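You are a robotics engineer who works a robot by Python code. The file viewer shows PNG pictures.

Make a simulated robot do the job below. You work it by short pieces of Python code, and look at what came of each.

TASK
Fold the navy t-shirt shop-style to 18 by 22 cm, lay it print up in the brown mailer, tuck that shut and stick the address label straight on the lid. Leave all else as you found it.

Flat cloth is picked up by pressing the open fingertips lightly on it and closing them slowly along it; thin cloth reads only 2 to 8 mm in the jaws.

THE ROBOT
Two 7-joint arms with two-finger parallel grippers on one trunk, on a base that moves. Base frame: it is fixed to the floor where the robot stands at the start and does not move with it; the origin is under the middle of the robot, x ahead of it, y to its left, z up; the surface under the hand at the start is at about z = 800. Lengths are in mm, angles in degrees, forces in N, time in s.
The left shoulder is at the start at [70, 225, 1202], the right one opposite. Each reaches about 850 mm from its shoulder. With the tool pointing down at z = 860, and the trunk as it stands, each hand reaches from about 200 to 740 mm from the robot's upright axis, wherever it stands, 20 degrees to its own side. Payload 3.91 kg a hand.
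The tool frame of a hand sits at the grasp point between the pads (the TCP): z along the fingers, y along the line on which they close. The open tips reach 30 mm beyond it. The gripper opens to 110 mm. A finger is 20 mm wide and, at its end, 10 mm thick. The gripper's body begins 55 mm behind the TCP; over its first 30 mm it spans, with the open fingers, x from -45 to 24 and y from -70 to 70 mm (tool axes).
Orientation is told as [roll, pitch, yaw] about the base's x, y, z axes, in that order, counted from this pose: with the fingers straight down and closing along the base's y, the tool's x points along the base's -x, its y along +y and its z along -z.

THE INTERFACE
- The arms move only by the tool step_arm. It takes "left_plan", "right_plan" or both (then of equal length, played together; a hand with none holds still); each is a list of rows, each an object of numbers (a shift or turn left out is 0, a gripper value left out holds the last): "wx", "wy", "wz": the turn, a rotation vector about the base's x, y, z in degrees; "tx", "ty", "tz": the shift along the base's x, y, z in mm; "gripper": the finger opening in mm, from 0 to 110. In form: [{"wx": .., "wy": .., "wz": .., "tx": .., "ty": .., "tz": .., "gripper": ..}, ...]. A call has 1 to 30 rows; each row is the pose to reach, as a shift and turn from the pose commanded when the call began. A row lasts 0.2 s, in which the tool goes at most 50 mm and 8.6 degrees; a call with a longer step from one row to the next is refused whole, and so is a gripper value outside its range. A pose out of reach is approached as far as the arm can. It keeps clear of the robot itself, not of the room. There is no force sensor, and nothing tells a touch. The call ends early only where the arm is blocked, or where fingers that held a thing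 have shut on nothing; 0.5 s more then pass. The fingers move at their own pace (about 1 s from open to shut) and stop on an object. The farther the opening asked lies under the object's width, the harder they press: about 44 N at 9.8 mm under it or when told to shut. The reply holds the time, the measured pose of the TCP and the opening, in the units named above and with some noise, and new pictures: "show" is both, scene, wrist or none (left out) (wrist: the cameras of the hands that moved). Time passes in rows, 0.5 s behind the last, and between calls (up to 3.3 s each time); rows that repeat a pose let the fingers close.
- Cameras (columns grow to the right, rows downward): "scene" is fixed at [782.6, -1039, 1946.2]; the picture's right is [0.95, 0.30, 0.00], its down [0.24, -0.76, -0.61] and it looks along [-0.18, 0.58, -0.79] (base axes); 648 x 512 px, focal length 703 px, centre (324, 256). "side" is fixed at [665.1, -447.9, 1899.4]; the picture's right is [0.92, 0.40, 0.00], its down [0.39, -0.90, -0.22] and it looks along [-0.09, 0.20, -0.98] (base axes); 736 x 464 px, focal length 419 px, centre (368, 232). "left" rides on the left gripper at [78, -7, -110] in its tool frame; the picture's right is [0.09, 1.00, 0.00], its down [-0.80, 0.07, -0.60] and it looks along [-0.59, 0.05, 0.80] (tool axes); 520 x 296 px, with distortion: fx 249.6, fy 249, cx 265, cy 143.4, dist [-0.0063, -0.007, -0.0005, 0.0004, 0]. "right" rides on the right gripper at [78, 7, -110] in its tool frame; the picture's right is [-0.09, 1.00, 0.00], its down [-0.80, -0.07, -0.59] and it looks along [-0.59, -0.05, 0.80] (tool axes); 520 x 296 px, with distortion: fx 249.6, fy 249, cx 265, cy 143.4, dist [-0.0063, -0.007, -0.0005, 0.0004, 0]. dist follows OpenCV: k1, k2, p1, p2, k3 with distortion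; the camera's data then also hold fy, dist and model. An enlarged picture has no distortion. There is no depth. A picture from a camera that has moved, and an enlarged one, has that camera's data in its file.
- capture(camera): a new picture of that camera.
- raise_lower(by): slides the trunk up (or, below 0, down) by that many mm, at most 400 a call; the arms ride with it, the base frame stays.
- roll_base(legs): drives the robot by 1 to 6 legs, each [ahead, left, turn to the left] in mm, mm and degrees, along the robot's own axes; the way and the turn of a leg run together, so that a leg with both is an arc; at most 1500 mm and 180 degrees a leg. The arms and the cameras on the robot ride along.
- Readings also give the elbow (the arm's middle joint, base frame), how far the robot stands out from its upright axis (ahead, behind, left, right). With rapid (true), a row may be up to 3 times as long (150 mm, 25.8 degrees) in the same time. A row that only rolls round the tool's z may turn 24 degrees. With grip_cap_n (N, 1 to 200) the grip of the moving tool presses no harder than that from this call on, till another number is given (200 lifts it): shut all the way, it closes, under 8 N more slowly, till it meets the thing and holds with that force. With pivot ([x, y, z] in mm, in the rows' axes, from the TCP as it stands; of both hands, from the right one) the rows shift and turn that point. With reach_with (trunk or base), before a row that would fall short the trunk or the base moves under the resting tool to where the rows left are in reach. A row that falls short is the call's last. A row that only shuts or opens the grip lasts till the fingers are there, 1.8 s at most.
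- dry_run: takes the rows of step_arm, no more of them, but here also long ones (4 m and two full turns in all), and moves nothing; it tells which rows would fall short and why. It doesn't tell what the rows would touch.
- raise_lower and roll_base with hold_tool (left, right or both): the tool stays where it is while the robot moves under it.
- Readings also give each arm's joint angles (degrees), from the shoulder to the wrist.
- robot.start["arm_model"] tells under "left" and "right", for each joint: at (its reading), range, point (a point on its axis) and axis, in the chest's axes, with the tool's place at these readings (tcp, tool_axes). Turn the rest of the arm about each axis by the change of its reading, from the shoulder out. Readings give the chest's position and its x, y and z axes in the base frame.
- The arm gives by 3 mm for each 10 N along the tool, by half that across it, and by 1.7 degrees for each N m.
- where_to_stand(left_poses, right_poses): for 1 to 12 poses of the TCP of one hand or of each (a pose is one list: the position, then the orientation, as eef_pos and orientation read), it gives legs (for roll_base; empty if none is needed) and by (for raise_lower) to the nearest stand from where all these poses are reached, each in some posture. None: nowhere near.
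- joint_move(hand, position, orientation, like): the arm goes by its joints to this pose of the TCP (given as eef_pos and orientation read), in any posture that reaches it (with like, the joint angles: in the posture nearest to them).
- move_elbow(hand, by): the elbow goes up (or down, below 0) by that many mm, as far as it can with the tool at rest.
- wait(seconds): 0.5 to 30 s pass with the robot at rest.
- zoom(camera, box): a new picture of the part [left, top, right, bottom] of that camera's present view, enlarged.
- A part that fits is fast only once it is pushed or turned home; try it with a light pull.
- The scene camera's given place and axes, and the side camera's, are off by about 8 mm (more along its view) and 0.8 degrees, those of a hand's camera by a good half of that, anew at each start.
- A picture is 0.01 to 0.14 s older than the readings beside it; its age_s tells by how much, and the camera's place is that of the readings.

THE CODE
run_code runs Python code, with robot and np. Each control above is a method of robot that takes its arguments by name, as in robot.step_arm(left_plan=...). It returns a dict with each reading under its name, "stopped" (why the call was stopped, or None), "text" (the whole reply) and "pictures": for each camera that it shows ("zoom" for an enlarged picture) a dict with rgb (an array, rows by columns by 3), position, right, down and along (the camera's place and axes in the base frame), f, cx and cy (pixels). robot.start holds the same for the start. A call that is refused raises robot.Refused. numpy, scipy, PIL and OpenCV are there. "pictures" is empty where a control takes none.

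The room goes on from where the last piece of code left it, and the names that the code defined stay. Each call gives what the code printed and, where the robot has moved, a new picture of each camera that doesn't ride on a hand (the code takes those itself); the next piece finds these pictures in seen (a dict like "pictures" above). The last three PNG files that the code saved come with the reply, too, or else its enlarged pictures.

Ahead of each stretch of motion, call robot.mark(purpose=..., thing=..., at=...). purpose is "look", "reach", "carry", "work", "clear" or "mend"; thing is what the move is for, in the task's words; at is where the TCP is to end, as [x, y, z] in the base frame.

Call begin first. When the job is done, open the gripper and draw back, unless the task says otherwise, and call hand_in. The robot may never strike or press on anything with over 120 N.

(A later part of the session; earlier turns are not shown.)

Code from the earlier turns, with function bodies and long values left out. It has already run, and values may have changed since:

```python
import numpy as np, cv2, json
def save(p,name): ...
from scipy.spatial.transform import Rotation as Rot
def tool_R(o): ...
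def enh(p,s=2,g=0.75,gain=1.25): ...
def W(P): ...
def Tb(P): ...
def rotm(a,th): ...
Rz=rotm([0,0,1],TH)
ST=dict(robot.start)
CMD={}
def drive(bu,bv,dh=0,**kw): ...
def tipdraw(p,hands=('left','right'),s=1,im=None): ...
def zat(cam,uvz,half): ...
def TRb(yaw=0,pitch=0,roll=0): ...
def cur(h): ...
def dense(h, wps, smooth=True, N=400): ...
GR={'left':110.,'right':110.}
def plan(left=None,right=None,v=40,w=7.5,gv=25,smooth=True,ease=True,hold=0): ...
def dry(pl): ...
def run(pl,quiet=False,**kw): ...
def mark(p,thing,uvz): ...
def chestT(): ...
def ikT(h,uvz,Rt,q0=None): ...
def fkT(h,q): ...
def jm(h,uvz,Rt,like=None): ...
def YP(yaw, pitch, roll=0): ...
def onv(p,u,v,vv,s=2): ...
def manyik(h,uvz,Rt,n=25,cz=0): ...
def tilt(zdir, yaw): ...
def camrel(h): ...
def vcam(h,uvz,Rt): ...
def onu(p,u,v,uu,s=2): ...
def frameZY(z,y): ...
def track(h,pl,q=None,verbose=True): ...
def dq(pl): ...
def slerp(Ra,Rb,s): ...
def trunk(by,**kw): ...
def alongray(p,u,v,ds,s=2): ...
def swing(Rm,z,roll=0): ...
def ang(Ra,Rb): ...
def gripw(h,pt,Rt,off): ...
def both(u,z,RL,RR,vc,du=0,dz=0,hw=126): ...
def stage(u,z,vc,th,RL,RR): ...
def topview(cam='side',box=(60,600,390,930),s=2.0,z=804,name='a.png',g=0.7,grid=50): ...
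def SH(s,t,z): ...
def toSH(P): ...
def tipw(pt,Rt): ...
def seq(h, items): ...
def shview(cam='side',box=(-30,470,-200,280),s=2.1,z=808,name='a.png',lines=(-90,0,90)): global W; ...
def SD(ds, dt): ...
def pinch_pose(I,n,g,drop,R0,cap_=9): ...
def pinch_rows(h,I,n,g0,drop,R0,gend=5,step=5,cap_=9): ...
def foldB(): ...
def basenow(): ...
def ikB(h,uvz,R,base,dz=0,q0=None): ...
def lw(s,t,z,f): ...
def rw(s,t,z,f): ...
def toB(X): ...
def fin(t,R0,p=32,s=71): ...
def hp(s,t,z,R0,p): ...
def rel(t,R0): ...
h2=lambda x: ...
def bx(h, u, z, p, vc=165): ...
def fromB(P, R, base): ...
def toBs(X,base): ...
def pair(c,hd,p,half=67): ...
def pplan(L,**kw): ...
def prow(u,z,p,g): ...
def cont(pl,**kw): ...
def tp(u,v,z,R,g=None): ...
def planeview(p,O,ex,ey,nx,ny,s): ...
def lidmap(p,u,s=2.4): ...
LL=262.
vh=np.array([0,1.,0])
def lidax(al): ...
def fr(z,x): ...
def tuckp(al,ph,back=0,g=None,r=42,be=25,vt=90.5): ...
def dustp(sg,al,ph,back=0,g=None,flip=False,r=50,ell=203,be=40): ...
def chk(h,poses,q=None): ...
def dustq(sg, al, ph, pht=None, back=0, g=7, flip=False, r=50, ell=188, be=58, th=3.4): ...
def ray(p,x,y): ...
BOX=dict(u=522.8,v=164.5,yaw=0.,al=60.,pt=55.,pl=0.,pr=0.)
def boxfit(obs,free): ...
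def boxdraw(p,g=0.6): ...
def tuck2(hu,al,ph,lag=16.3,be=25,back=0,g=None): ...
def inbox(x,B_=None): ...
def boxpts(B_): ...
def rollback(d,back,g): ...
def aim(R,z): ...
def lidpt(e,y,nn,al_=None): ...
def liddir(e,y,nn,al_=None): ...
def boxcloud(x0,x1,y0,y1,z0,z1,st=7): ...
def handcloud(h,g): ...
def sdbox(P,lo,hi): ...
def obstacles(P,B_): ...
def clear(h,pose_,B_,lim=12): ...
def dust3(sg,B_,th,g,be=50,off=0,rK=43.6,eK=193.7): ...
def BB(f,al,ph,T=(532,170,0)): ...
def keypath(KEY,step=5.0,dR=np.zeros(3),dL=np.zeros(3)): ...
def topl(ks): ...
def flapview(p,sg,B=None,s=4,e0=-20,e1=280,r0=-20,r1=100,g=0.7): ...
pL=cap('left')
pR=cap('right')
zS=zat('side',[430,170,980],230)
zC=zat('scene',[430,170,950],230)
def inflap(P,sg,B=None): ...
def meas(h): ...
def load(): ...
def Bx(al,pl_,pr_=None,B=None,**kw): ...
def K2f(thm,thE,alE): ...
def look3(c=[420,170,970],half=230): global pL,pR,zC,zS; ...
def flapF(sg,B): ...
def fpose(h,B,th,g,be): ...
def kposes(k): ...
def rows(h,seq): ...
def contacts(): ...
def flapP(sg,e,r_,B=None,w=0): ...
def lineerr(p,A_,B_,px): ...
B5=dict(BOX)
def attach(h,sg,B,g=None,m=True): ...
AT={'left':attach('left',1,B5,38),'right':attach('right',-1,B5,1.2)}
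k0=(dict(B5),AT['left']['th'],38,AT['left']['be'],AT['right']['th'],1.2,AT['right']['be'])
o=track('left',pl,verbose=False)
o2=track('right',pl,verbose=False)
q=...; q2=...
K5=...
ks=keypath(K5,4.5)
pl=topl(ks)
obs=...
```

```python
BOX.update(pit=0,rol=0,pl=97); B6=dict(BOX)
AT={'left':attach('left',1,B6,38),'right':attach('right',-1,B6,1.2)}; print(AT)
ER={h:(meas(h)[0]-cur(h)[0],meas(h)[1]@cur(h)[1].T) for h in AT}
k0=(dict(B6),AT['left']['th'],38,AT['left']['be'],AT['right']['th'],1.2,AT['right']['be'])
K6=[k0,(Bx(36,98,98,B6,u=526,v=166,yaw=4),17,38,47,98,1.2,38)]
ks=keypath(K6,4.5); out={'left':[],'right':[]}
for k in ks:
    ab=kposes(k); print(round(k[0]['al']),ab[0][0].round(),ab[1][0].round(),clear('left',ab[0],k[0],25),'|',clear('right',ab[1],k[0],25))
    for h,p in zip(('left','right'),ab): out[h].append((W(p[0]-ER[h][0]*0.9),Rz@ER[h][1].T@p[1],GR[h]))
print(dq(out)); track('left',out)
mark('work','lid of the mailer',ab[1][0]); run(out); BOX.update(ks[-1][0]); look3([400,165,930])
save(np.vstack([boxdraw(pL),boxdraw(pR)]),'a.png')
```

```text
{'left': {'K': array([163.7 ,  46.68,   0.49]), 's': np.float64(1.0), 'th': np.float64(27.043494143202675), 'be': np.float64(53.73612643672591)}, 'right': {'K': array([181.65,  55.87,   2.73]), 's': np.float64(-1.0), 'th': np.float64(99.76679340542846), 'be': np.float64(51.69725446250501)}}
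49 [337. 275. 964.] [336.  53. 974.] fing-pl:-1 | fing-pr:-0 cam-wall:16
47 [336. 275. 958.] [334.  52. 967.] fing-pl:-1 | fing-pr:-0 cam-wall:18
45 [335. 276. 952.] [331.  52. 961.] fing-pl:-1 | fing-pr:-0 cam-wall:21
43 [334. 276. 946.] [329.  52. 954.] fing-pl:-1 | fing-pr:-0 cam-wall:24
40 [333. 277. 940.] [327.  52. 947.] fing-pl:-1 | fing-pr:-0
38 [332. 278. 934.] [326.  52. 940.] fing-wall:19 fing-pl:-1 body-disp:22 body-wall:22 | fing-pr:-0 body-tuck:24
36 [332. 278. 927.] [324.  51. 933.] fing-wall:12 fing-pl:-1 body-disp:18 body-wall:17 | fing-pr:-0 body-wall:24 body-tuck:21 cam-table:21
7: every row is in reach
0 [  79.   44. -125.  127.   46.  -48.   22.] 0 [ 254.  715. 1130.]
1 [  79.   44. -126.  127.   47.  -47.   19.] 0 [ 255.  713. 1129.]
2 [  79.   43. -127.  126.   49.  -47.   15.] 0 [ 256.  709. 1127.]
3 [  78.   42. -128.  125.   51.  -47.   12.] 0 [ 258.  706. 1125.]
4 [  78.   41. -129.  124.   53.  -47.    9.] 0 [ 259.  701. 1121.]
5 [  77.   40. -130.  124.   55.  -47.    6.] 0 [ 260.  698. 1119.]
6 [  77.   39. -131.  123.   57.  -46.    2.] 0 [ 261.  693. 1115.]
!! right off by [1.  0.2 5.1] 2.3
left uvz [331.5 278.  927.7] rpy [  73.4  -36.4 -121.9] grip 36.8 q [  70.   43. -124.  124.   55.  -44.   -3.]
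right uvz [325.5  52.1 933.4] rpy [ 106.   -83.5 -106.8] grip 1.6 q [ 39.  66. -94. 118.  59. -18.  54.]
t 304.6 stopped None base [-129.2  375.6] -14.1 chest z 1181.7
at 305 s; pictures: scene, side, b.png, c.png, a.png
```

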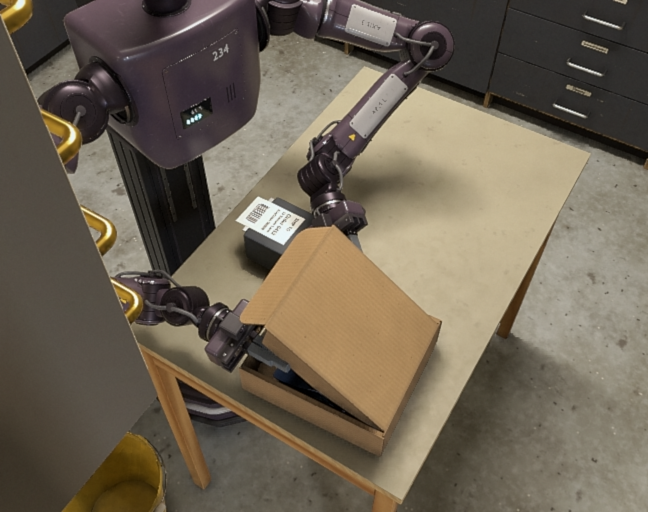

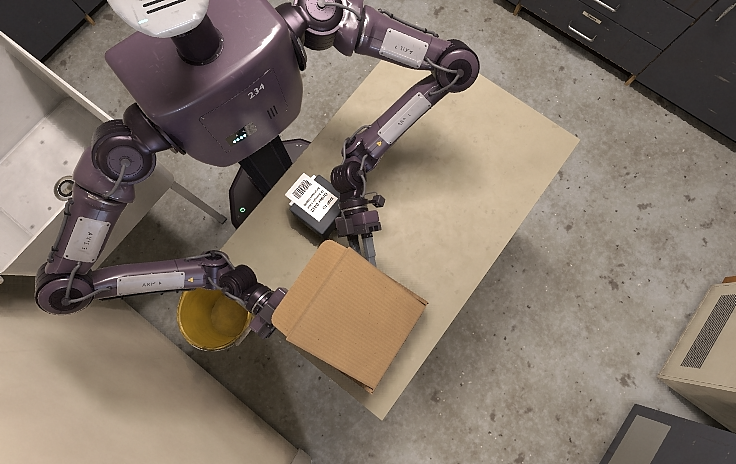

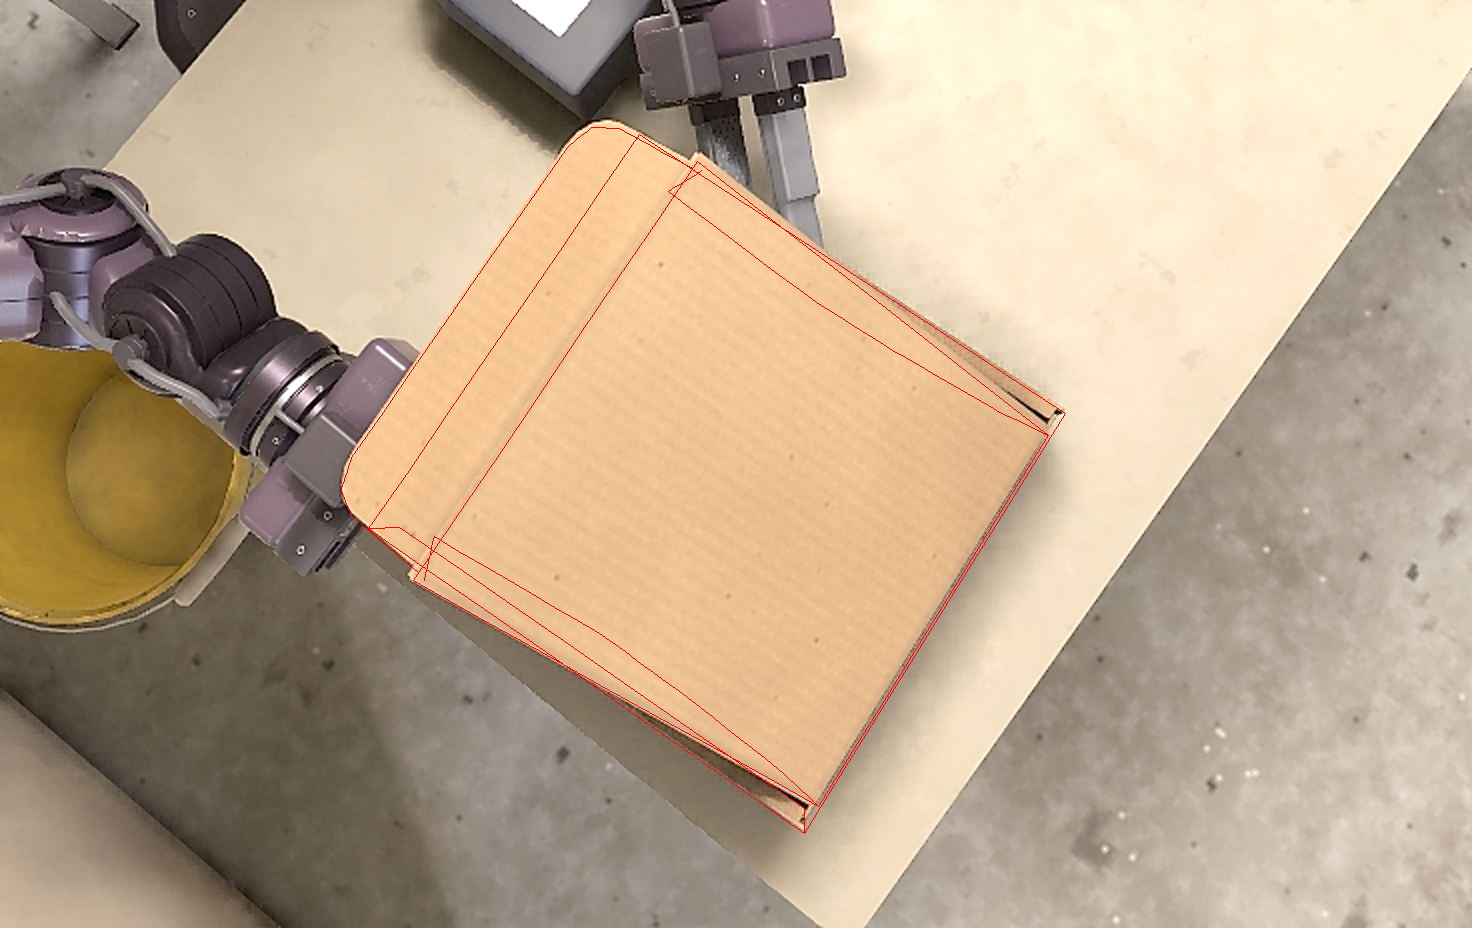

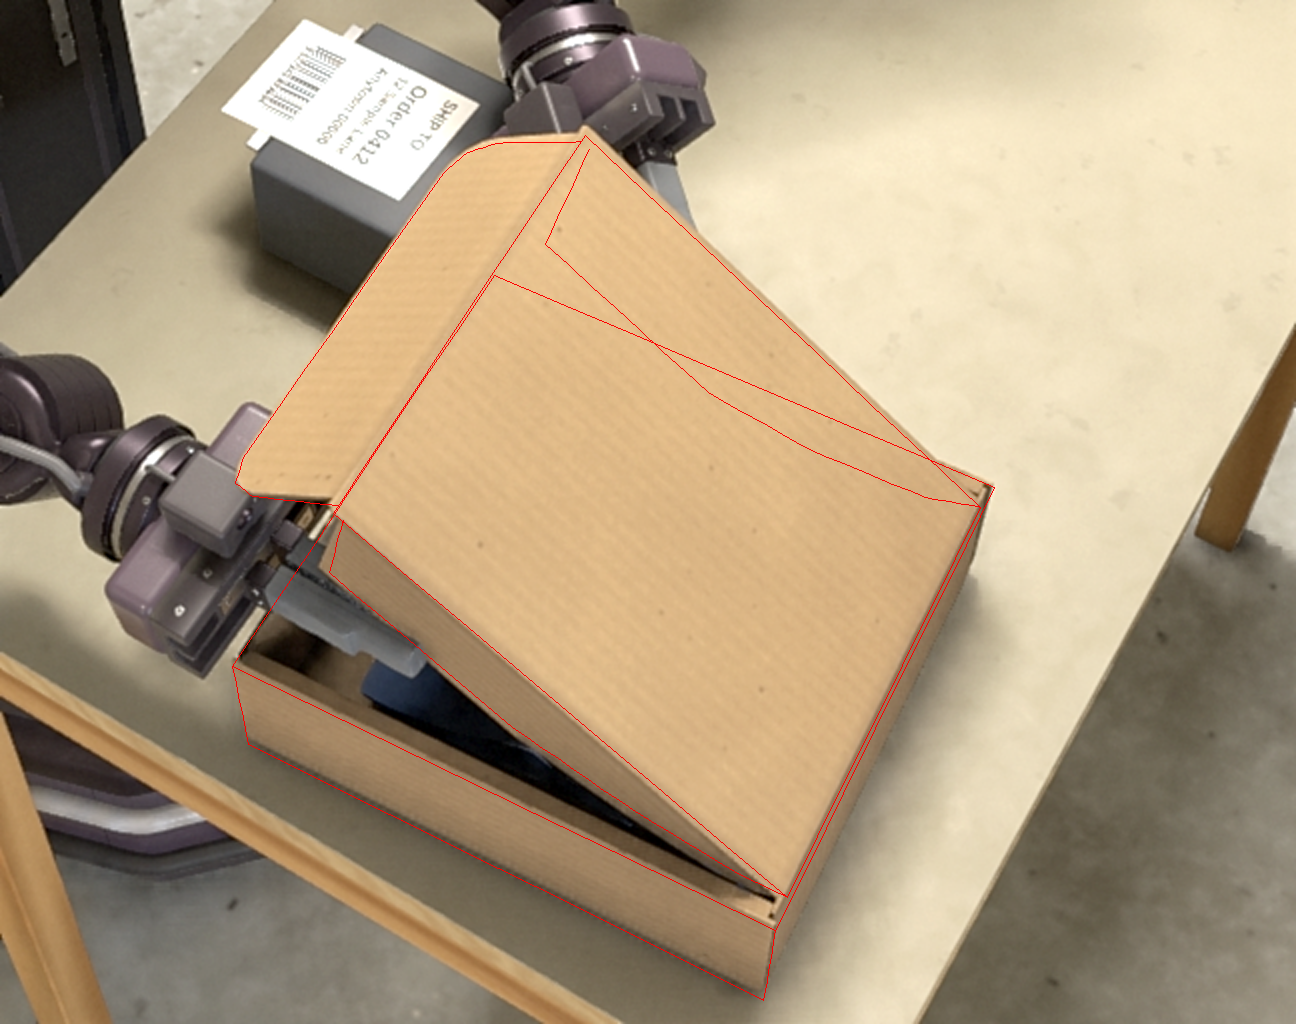

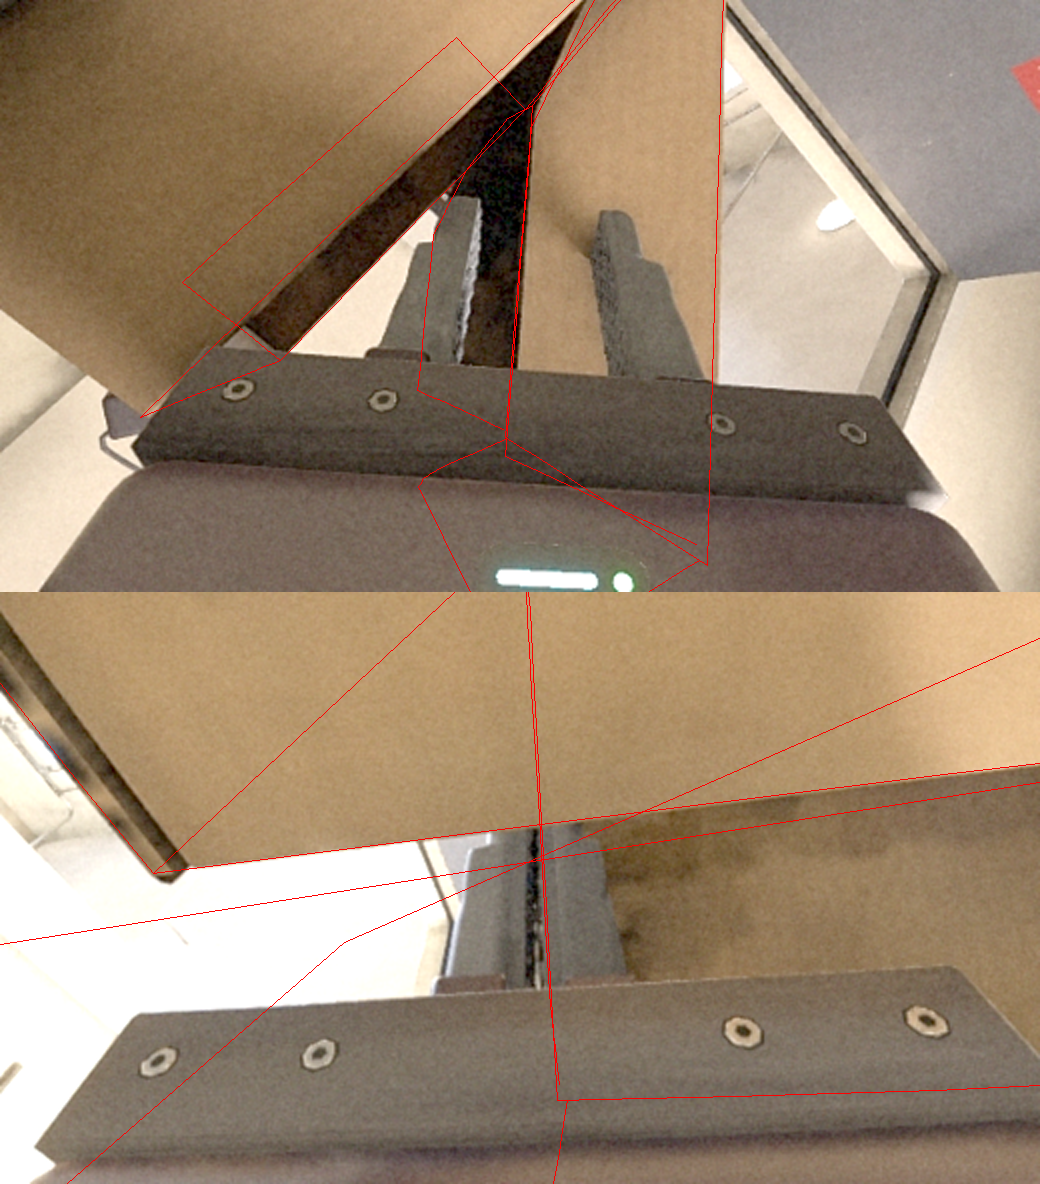

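```python
obs=[(zS,dict(bL=(1062,410),bR=(802,828),lidL=(696,155),lidR=(411,577))),
     (zC,dict(bL=(991,485),bR=(775,922),bbR=(762,993),fR=(234,661),fbR=(249,739),lidL=(585,128),lidR=(331,512)))]
boxfit(obs,['u','v','yaw','al','pit','rol']); contacts(); BOX.update(pit=0,rol=0); B7=dict(BOX)
P,R=cur('left'); print(R.round(2).T)
def lidF(B):
    l,n=lidax(B['al']); Q=rotm([0,0,1],B['yaw']); return np.array([B['u'],B['v'],882.5]),Q@np.column_stack([l,vh,n])
def tipcloud(g): return np.array([[x,s*(g/2+t),z] for x,z in((-10,28),(10,28),(-8,30),(8,30)) for s in(1,-1) for t in((0,10) if z==28 else (0,8))])
def onlid(B,e,y,R,g=0,gap=0):
    O,A=lidF(B); T=tipcloud(g)@R.T; i=np.argmax(T@A[:,2]); c=O+A@np.array([e,y,-1.7-gap])
    tc=30*R[:,2]; d=(T[i]-tc)@A[:,2]
    return (c-d*A[:,2]-tc,R,g)
for z in ([0.1,-0.6,-0.79],[0.25,-0.6,-0.76],[0.3,-0.5,-0.8]):
    for roll in (0,-30,-60,30):
        Rn=aim(R,z)@rotm([0,0,1],roll); p=onlid(B7,150,35,Rn); q,e=ikT('left',p[0],Rn); p2=onlid(dict(B7,al=0),150,35,Rn); q2,e2=ikT('left',p2[0],Rn,q)
        print(z,roll,Rn[:,1].round(2),q.round(),round(e),round(e2),clear('left',p,B7,25),'|',clear('left',p2,dict(B7,al=0,pt=90),25))
```

```text
{'u': 524.0, 'v': 167.9, 'yaw': 4.0, 'al': 36.2, 'pt': 66.4, 'pl': 98.0, 'pr': 98.0, 'pit': 0.0, 'rol': 0.2} rms 0.81 max 1.5
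left outer [[162.3, 47.2, -1.9], [147.7, 49.4, 11.6], [175.5, 51.8, 26.5]] inner [[162.3, 83.5, -7.7]]
right outer [[178.9, 54.5, 4.3], [166.5, 70.2, 4.4], [196.3, 81.0, 4.4]] inner [[178.9, 54.6, 2.7]]
[[ 0.42  0.69 -0.59]
 [ 0.54  0.34  0.77]
 [ 0.73 -0.64 -0.23]]
[0.1, -0.6, -0.79] 0 [ 0.92 -0.24  0.3 ] [ 97.  30. -94.  94. -51.   7.  61.] 0 0 fing-lid:-1 body-lid:5 body-tuck:17 body-pl:7 | fing-lid:-2
[0.1, -0.6, -0.79] -30 [ 0.99  0.17 -0.  ] [ 88.  30. -81.  92. -60.   2.  86.] 0 0 fing-lid:-1 body-lid:8 body-tuck:20 body-pl:13 | fing-lid:-1
[0.1, -0.6, -0.79] -60 [ 0.78  0.54 -0.31] [ 76.  27. -64.  89. -72.  -7. 109.] 0 0 fing-lid:-1 | fing-lid:-2
[0.1, -0.6, -0.79] 30 [ 0.61 -0.59  0.53] [ 105.   30. -104.   95.  -44.   11.   36.] 0 0 fing-lid:-1 body-lid:8 body-pl:9 | fing-lid:-2
[0.25, -0.6, -0.76] 0 [ 0.91 -0.13  0.4 ] [ 93.  32. -90. 100. -52.  -7.  65.] 0 0 fing-lid:-1 body-lid:-2 body-tuck:4 body-pl:-1 | fing-lid:-2
[0.25, -0.6, -0.76] -30 [0.96 0.28 0.09] [ 83.  31. -77.  99. -60. -12.  90.] 0 0 fing-lid:-1 body-lid:-2 body-tuck:6 body-pl:7 | fing-lid:-1
[0.25, -0.6, -0.76] -60 [ 0.75  0.62 -0.24] [ 69.  27. -58.  97. -72. -21. 113.] 0 0 fing-lid:-1 body-lid:13 body-tuck:14 | fing-lid:-2
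[0.25, -0.6, -0.76] 30 [ 0.61 -0.51  0.6 ] [ 102.   32. -101.  101.  -45.   -3.   40.] 0 0 fing-lid:-1 body-lid:-1 body-tuck:25 body-pl:-1 | fing-lid:-2
[0.3, -0.5, -0.8] 0 [ 0.91 -0.08  0.4 ] [ 90.  27. -82.  98. -64. -14.  69.] 0 0 fing-lid:-1 body-lid:-2 body-tuck:1 body-pl:-2 | fing-lid:-2
[0.3, -0.5, -0.8] -30 [0.93 0.36 0.12] [ 77.  24. -65.  95. -75. -23.  93.] 0 0 fing-lid:-1 body-lid:-1 body-tuck:2 body-pl:20 | fing-lid:-1
[0.3, -0.5, -0.8] -60 [ 0.69  0.7  -0.18] [ 70.  21. -56.  94. -81. -29. 119.] 0 0 fing-lid:-1 body-lid:12 body-tuck:13 | fing-lid:-1
[0.3, -0.5, -0.8] 30 [ 0.66 -0.5   0.56] [100.  27. -95.  99. -56.  -8.  45.] 0 0 fing-lid:-1 body-lid:-1 body-tuck:11 body-pl:-1 | fing-lid:-1
at 305 s; pictures: none, as the robot has not moved
```

```python
P,R=cur('left'); RL=aim(R,[0.03,-0.66,-0.75])@rotm([0,0,1],-38)
pe=onlid(B7,150,45,RL,0,0); pa=onlid(B7,150,52,RL,0,22)
w1=(P+np.array([-6,34,12]),slerp(R,RL,0.08),30)
w2=(P+np.array([25,58,62]),slerp(R,RL,0.55),10)
w3=(pa[0]+[0,45,12],slerp(R,RL,0.95),0)
pl=plan(left=[w1,w2,w3,pa,onlid(B7,150,45,RL,0,3)],v=32,w=7.5,gv=12)
B=dict(B7,pl=88)
for P_,R_,g in pl['left']: print(Tb(P_).round(),round(g),clear('left',(Tb(P_),Rz.T@R_,g),B,22))
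print(dq(pl)); track('left',pl); print(clear('left',onlid(dict(B7,al=0),150,45,RL),dict(B7,al=0,pt=90,pl=90,pr=90),40))
```

```text
[329. 292. 930.] 35 fing-wall:16 fing-pl:2 body-disp:19
[327. 314. 941.] 29 fing-pl:13
[331. 321. 950.] 24 fing-pl:19
[338. 328. 963.] 20 
[348. 334. 977.] 15 
[358. 336. 989.] 10 
[ 373.  329. 1003.] 8 
[ 394.  313. 1017.] 5 
[ 412.  293. 1029.] 2 
[ 419.  274. 1033.] 0 
[ 419.  245. 1027.] 0 
[ 415.  227. 1013.] 0 fing-lid:12
[ 408.  225. 1005.] 0 fing-lid:2 body-lid:17 body-pl:18
13: every row is in reach
0 [  71.   46. -124.  126.   51.  -44.    1.] 0 [ 241.  725. 1101.]
2 [  83.   60. -120.  134.   17.  -42.   31.] 0 [ 211.  782. 1151.]
3 [  89.   64. -114.  135.   -5.  -37.   50.] 0 [ 201.  794. 1171.]
5 [  99.   64. -107.  130.  -30.  -19.   75.] 0 [ 199.  795. 1199.]
7 [ 103.   54. -102.  116.  -40.    1.   87.] 0 [ 229.  758. 1221.]
9 [ 104.   42. -100.   99.  -46.   17.   93.] 0 [ 260.  704. 1235.]
10 [ 103.   37. -100.   95.  -45.   17.   95.] 0 [ 271.  678. 1234.]
12 [ 100.   34. -100.   94.  -44.   15.   96.] 0 [ 278.  662. 1224.]
fing-lid:-2 fing-pl:40
at 305 s; pictures: scene, side
```

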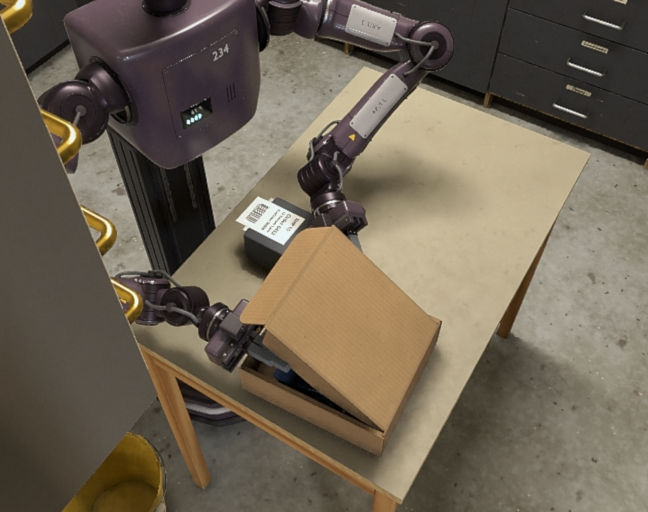

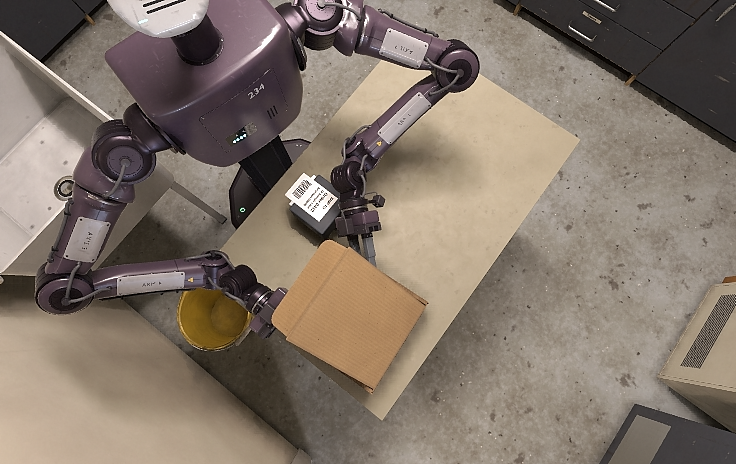

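```python
pe=onlid(B7,150,45,RL,0,7)
pl=plan(left=[w1,w2,w3,pa,pe],v=32,w=7.5,gv=12)
pl['left']=[(P_,R_,max(g,0)) for P_,R_,g in pl['left']]
mark('reach','lid of the mailer',pe[0]); run(pl); BOX['pl']=89; look3([400,165,930])
save(np.vstack([boxdraw(pL),boxdraw(pR)]),'a.png'); print((meas('right')[0]-cur('right')[0]).round(1))
```

```text
left uvz [ 409.8  224.9 1008. ] rpy [ -9.6 -40.7 -73.1] grip 0.0 q [ 101.   35. -100.   95.  -44.   15.   96.]
right uvz [325.3  53.5 932.5] rpy [ 104.8  -83.8 -105.5] grip 1.6 q [ 39.  66. -94. 118.  59. -18.  54.]
t 308.0 stopped None base [-129.2  375.5] -14.1 chest z 1181.5
[0.8 1.6 4.2]
at 308 s; pictures: scene, side, b.png, c.png, a.png
```

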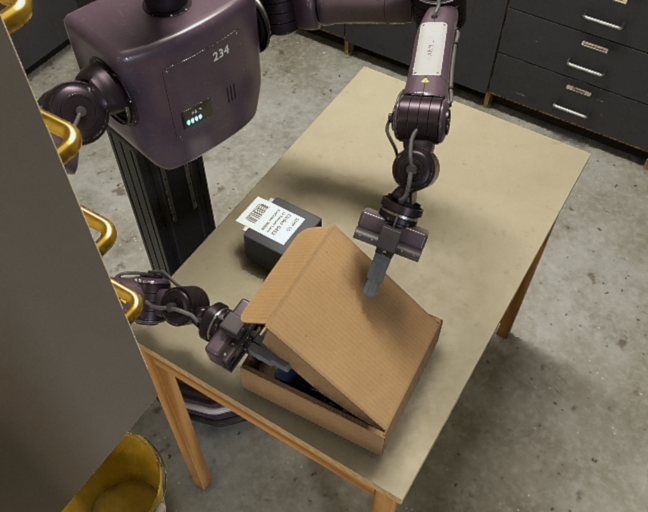

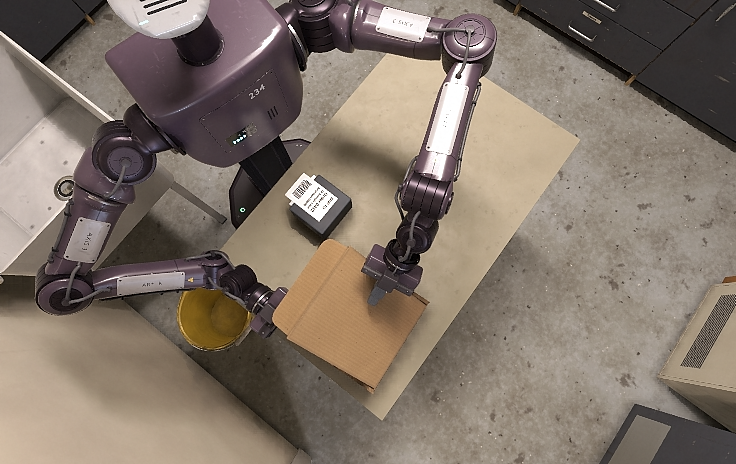

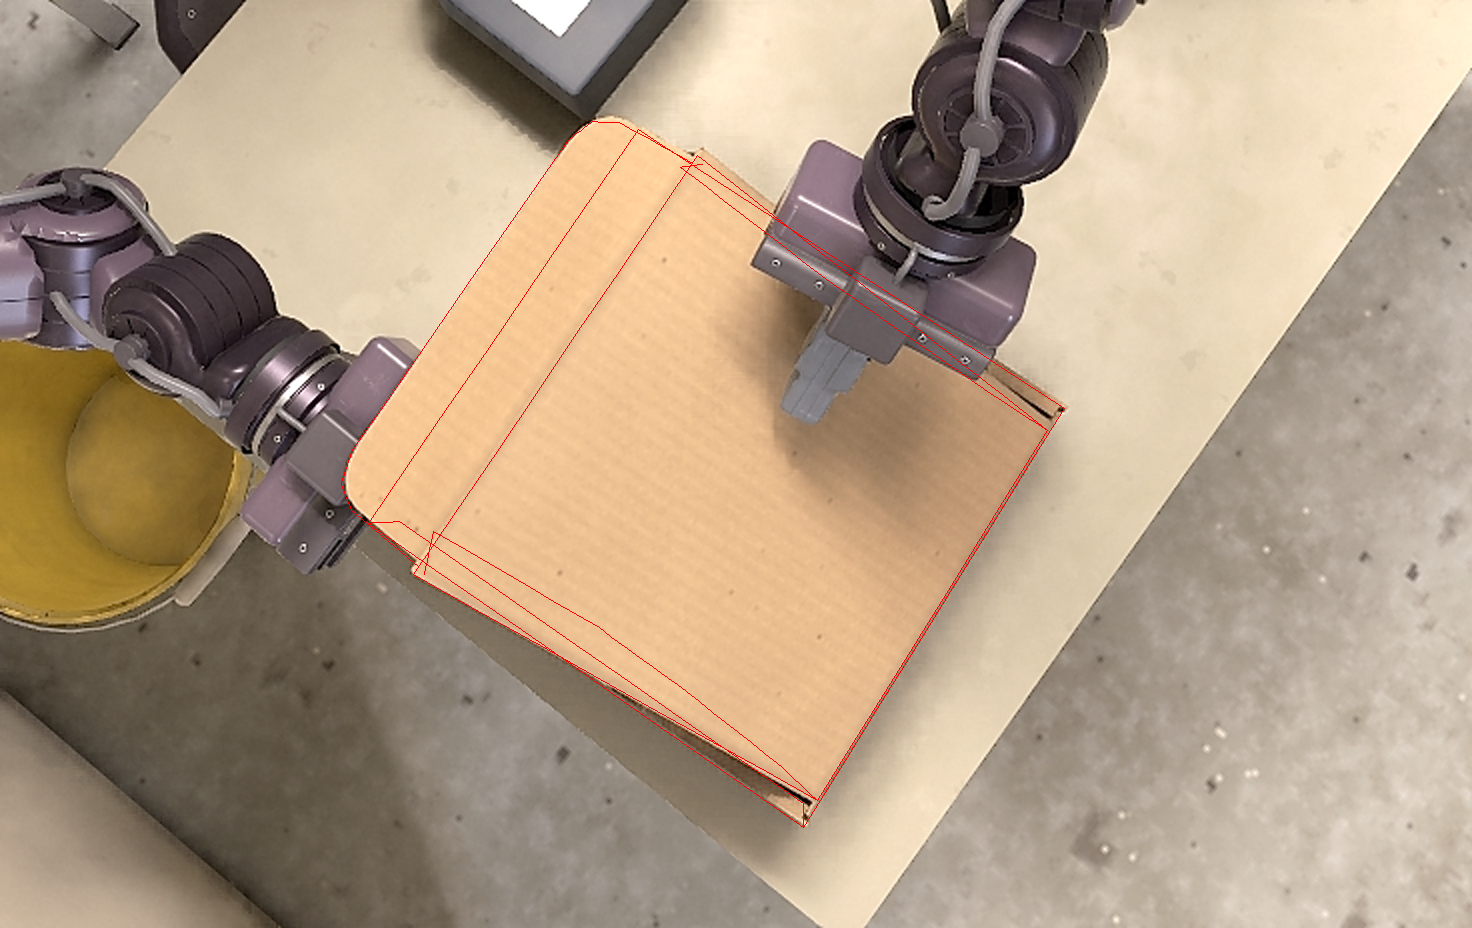

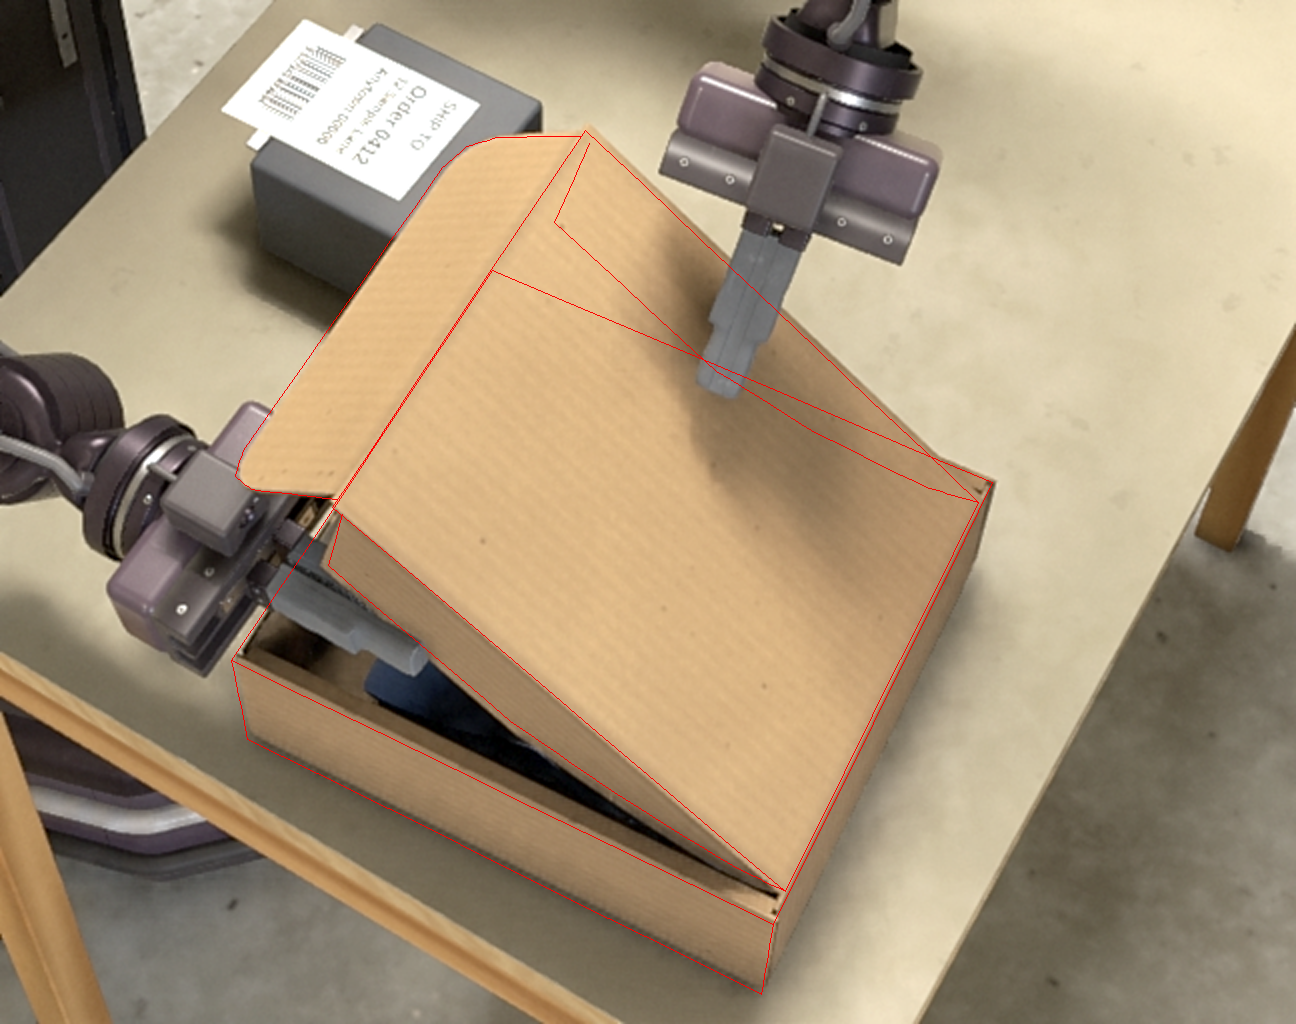

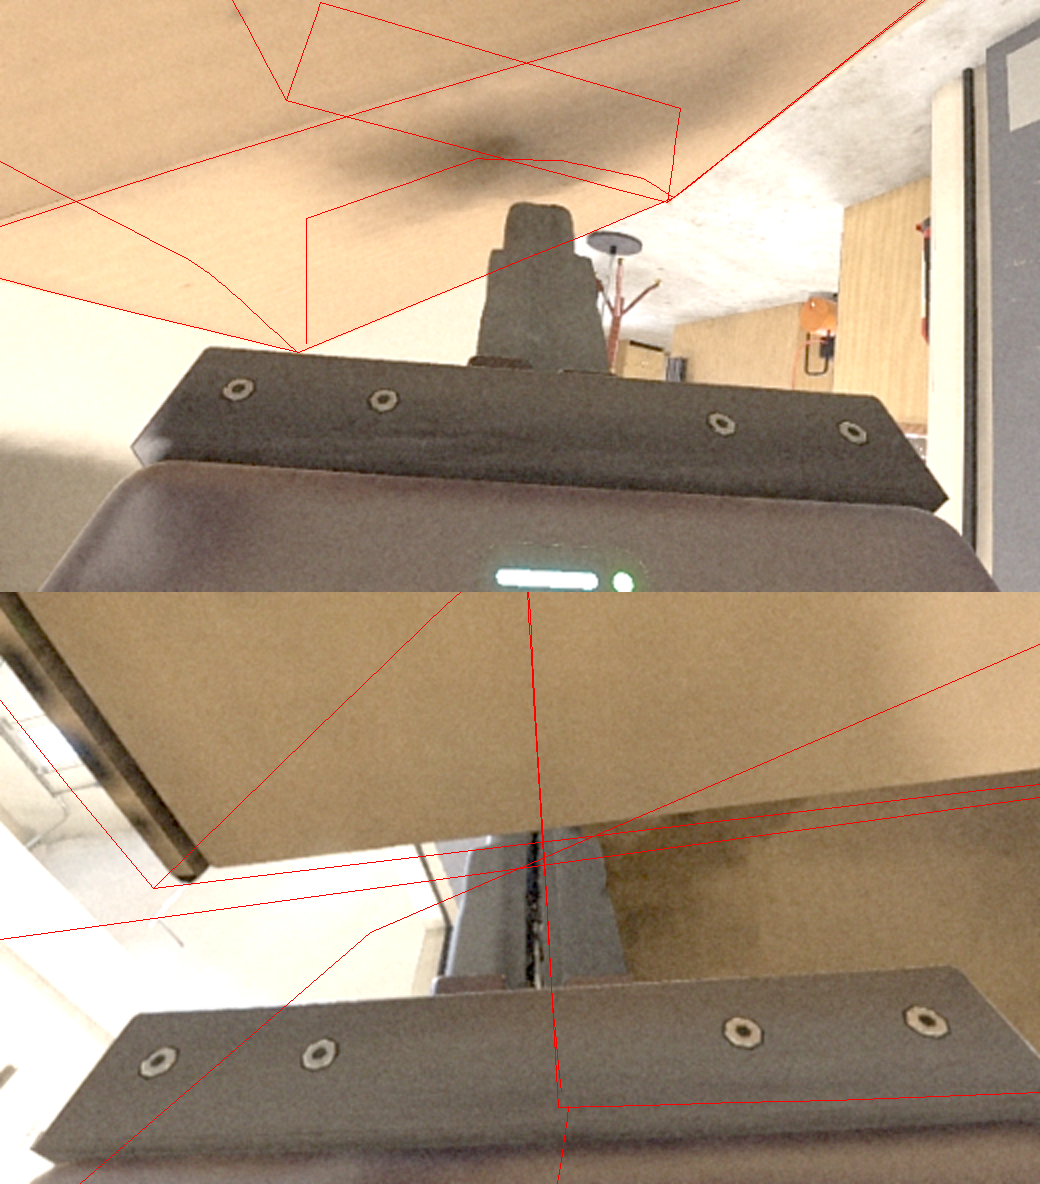

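```python
BOX.update(u=525,v=169,yaw=3.9); B8=dict(BOX,pl=89,pr=89)
def tuckF(B):
    O,A=lidF(B); p=np.radians(B['pt']); l,y,n=A.T; rh=np.cos(p)*l+np.sin(p)*n; inn=-np.sin(p)*l+np.cos(p)*n
    return O+LL*l,np.column_stack([rh,y,inn])
def ontuck(B,r_,y,R,g=0,gap=0):
    O,A=tuckF(B); T=tipcloud(g)@R.T; i=np.argmax(T@A[:,2]); c=O+A@np.array([r_,y,-1.7-gap])
    return (c-T[i],R,g)
Pr,Rr=cur('right'); print(Rr.round(2).T, LL)
res=[]
for az in (25,35,45,55,65):
  for el in (15,25,35,45):
    z=[np.cos(np.radians(el))*np.cos(np.radians(az)),np.cos(np.radians(el))*np.sin(np.radians(az)),-np.sin(np.radians(el))]
    for roll in (-60,-30,0,30,60):
        Rn=fr(np.array(z),np.array([0,0,-1.]))@rotm([0,0,1],roll); q=np.array(ST['right_joint angles']); em=0; cm=99
        for al,pt,gap in((21,66,15),(21,85,0),(20,106,0),(12,104,0)):
            B=dict(B8,al=al,pt=pt); p=ontuck(B,38,-25,Rn,0,gap); q,e=ikT('right',p[0],Rn,q); em=max(em,e)
            for k,cl in handcloud('right',0).items():
                for o,d in obstacles(cl@Rn.T+p[0],B).items():
                    if k!='fing' or o!='tuck': cm=min(cm,d.min())
        ang=np.degrees(Rot.from_matrix(Rn@Rr.T).magnitude())
        if em<1 and cm>10: res.append((round(ang),az,el,roll,round(cm),q.round().tolist()))
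for r in sorted(res)[:25]: print(r)
```

```text
[[-0.01  0.11 -0.99]
 [ 0.01  0.99  0.11]
 [ 1.   -0.01 -0.01]] 262.0
(70, 55, 35, 60, 10, [58.0, 83.0, -79.0, 124.0, -28.0, 15.0, 120.0])
(75, 65, 35, 60, 11, [60.0, 79.0, -77.0, 117.0, -36.0, 24.0, 112.0])
at 308 s; pictures: none, as the robot has not moved
```

```python
def evalR(Rn,y,KS=((22,66,15,42),(22,85,0,40),(20,106,0,36),(13,104,0,30))):
    q=np.array(ST['right_joint angles']); em=0; cm=(99,'')
    for al,pt,gap,r_ in KS:
        B=dict(B8,al=al,pt=pt); p=ontuck(B,r_,y,Rn,0,gap); q,e=ikT('right',p[0],Rn,q); em=max(em,e)
        for k,cl in handcloud('right',0).items():
            for o,d in obstacles(cl@Rn.T+p[0],B).items():
                if k!='fing' or o!='tuck': cm=min(cm,(d.min(),f'{k}-{o}@{al},{pt}'))
    return em,cm,q
res=[]
for az in (20,30,40,50,60):
  for el in (10,20,30,40):
    z=[np.cos(np.radians(el))*np.cos(np.radians(az)),np.cos(np.radians(el))*np.sin(np.radians(az)),-np.sin(np.radians(el))]
    for roll in (-60,-30,0,30,60,90):
        Rn=fr(np.array(z),np.array([0,0,-1.]))@rotm([0,0,1],roll); em,cm,q=evalR(Rn,-25)
        ang=np.degrees(Rot.from_matrix(Rn@Rr.T).magnitude())
        if em<1 and cm[0]>8: res.append((round(ang),az,el,roll,round(cm[0]),cm[1],q.round().astype(int).tolist()))
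for r in sorted(res)[:40]: print(r)
```

```text
(33, 30, 10, 0, 14, 'fing-wall@13,104', [44, 83, -99, 128, 30, 6, 54])
(38, 30, 10, 30, 15, 'fing-wall@13,104', [42, 84, -97, 129, 29, 5, 83])
(43, 40, 10, 0, 14, 'fing-wall@13,104', [47, 84, -96, 123, 21, 18, 56])
(46, 40, 10, 30, 14, 'fing-wall@13,104', [46, 85, -95, 124, 20, 17, 86])
(46, 40, 20, 0, 12, 'fing-wall@13,104', [50, 88, -91, 128, 6, 10, 59])
(47, 40, 20, 30, 14, 'fing-wall@13,104', [50, 88, -90, 129, 6, 9, 89])
(50, 30, 10, -30, 12, 'fing-lid@13,104', [46, 84, -100, 129, 29, 5, 24])
(50, 40, 30, 30, 15, 'fing-wall@13,104', [54, 88, -85, 132, -10, 2, 95])
(51, 40, 30, 0, 13, 'fing-wall@13,104', [54, 88, -85, 131, -9, 2, 64])
(52, 50, 10, 0, 11, 'fing-wall@13,104', [49, 83, -93, 117, 12, 29, 57])
(54, 50, 10, 30, 14, 'fing-wall@13,104', [48, 84, -92, 119, 12, 29, 87])
(55, 40, 40, 30, 17, 'fing-wall@13,104', [60, 85, -80, 133, -28, -4, 104])
(55, 50, 20, 0, 12, 'fing-wall@13,104', [52, 86, -88, 122, -2, 22, 57])
(55, 50, 20, 30, 14, 'fing-wall@13,104', [52, 87, -88, 123, -2, 21, 88])
(57, 40, 10, -30, 12, 'fing-lid@13,104', [49, 86, -97, 125, 20, 17, 27])
(57, 50, 30, 30, 15, 'fing-wall@13,104', [56, 87, -82, 126, -17, 14, 91])
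(58, 40, 40, 0, 15, 'fing-wall@13,104', [59, 86, -80, 132, -27, -3, 72])
(59, 30, 10, 60, 12, 'fing-lid@13,104', [42, 84, -95, 129, 29, 5, 114])
(60, 50, 30, 0, 13, 'body-lid@20,106', [56, 86, -83, 125, -17, 14, 60])
(61, 50, 40, 30, 15, 'body-lid@13,104', [60, 84, -77, 128, -32, 7, 96])
(62, 40, 20, -30, 9, 'fing-lid@13,104', [52, 89, -91, 129, 5, 9, 30])
(63, 40, 20, 60, 12, 'fing-lid@13,104', [49, 89, -88, 129, 5, 9, 120])
(63, 60, 20, 30, 13, 'body-pr@20,106', [54, 83, -85, 117, -12, 32, 84])
(64, 40, 10, 60, 12, 'fing-lid@13,104', [45, 86, -93, 125, 19, 17, 117])
(65, 40, 40, 60, 11, 'fing-wall@13,104', [58, 86, -79, 131, -26, -2, 132])
(65, 50, 10, -30, 12, 'fing-lid@13,104', [51, 84, -94, 120, 11, 28, 27])
(65, 50, 40, 0, 13, 'body-lid@20,106', [60, 84, -78, 127, -32, 8, 65])
(67, 50, 30, 60, 10, 'fing-lid@13,104', [56, 86, -81, 127, -18, 13, 122])
(68, 50, 20, 60, 12, 'fing-lid@13,104', [52, 87, -86, 124, -3, 20, 118])
(68, 50, 40, 60, 10, 'fing-wall@13,104', [59, 84, -77, 126, -32, 9, 125])
(69, 50, 10, 60, 12, 'fing-lid@13,104', [48, 84, -91, 120, 11, 28, 117])
(69, 50, 20, -30, 9, 'fing-lid@13,104', [54, 87, -88, 124, -3, 20, 28])
(73, 60, 30, 60, 11, 'fing-lid@13,104', [58, 83, -79, 121, -26, 24, 116])
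(73, 60, 40, 60, 8, 'fing-lid@13,104', [62, 80, -75, 122, -39, 17, 120])
(74, 40, 40, -30, 11, 'fing-wall@13,104', [59, 86, -80, 131, -26, -2, 42])
(74, 60, 20, 60, 13, 'fing-lid@13,104', [54, 83, -84, 117, -12, 32, 115])
(75, 30, 10, -60, 15, 'fing-wall@13,104', [46, 84, -101, 129, 30, 5, -6])
(80, 40, 10, -60, 14, 'fing-wall@13,104', [49, 85, -99, 124, 21, 17, -4])
(81, 50, 40, -30, 10, 'fing-lid@20,106', [60, 84, -78, 126, -32, 9, 35])
(85, 40, 20, -60, 14, 'fing-wall@13,104', [53, 88, -93, 129, 6, 9, -1])
at 308 s; pictures: none, as the robot has not moved
```

```python
p1=onlid(B8,150,45,RL,0,2); p2=onlid(B8,150,45,RL,0,-3); p3=onlid(B8,150,45,RL,0,-5)
mark('work','lid of the mailer',p3[0])
Pr,Rr=cur('right')
pl={'left':seq('left',[p1,p2,p3,p3]),'right':seq('right',[(Pr,Rr,1.2),(Pr,Rr,1.2),(Pr+[0,0,1.5],Rr,1.2),(Pr+[0,-2,3],Rr,18)])}
run(pl); look3([400,165,930]); print((meas('right')[0]-cur('right')[0]).round(1),(meas('left')[0]-cur('left')[0]).round(1))
save(enh(zat('scene',lidpt(70,-115,20),90),1,0.7),'a.png')
```

```text
left uvz [404.7 225.6 999.4] rpy [ -9.6 -40.7 -73. ] grip 0.0 q [ 100.   35. -100.   96.  -43.   14.   96.]
right uvz [325.1  51.4 930.7] rpy [ 87.7 -83.9 -88. ] grip 17.9 q [ 40.  67. -94. 119.  57. -18.  55.]
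t 309.4 stopped None base [-129.2  375.6] -14.1 chest z 1181.4
[ 0.6  1.5 -0.6] [ 0.6 -0.2  0.5]
at 309 s; pictures: scene, side, b.png, c.png, a.png
```

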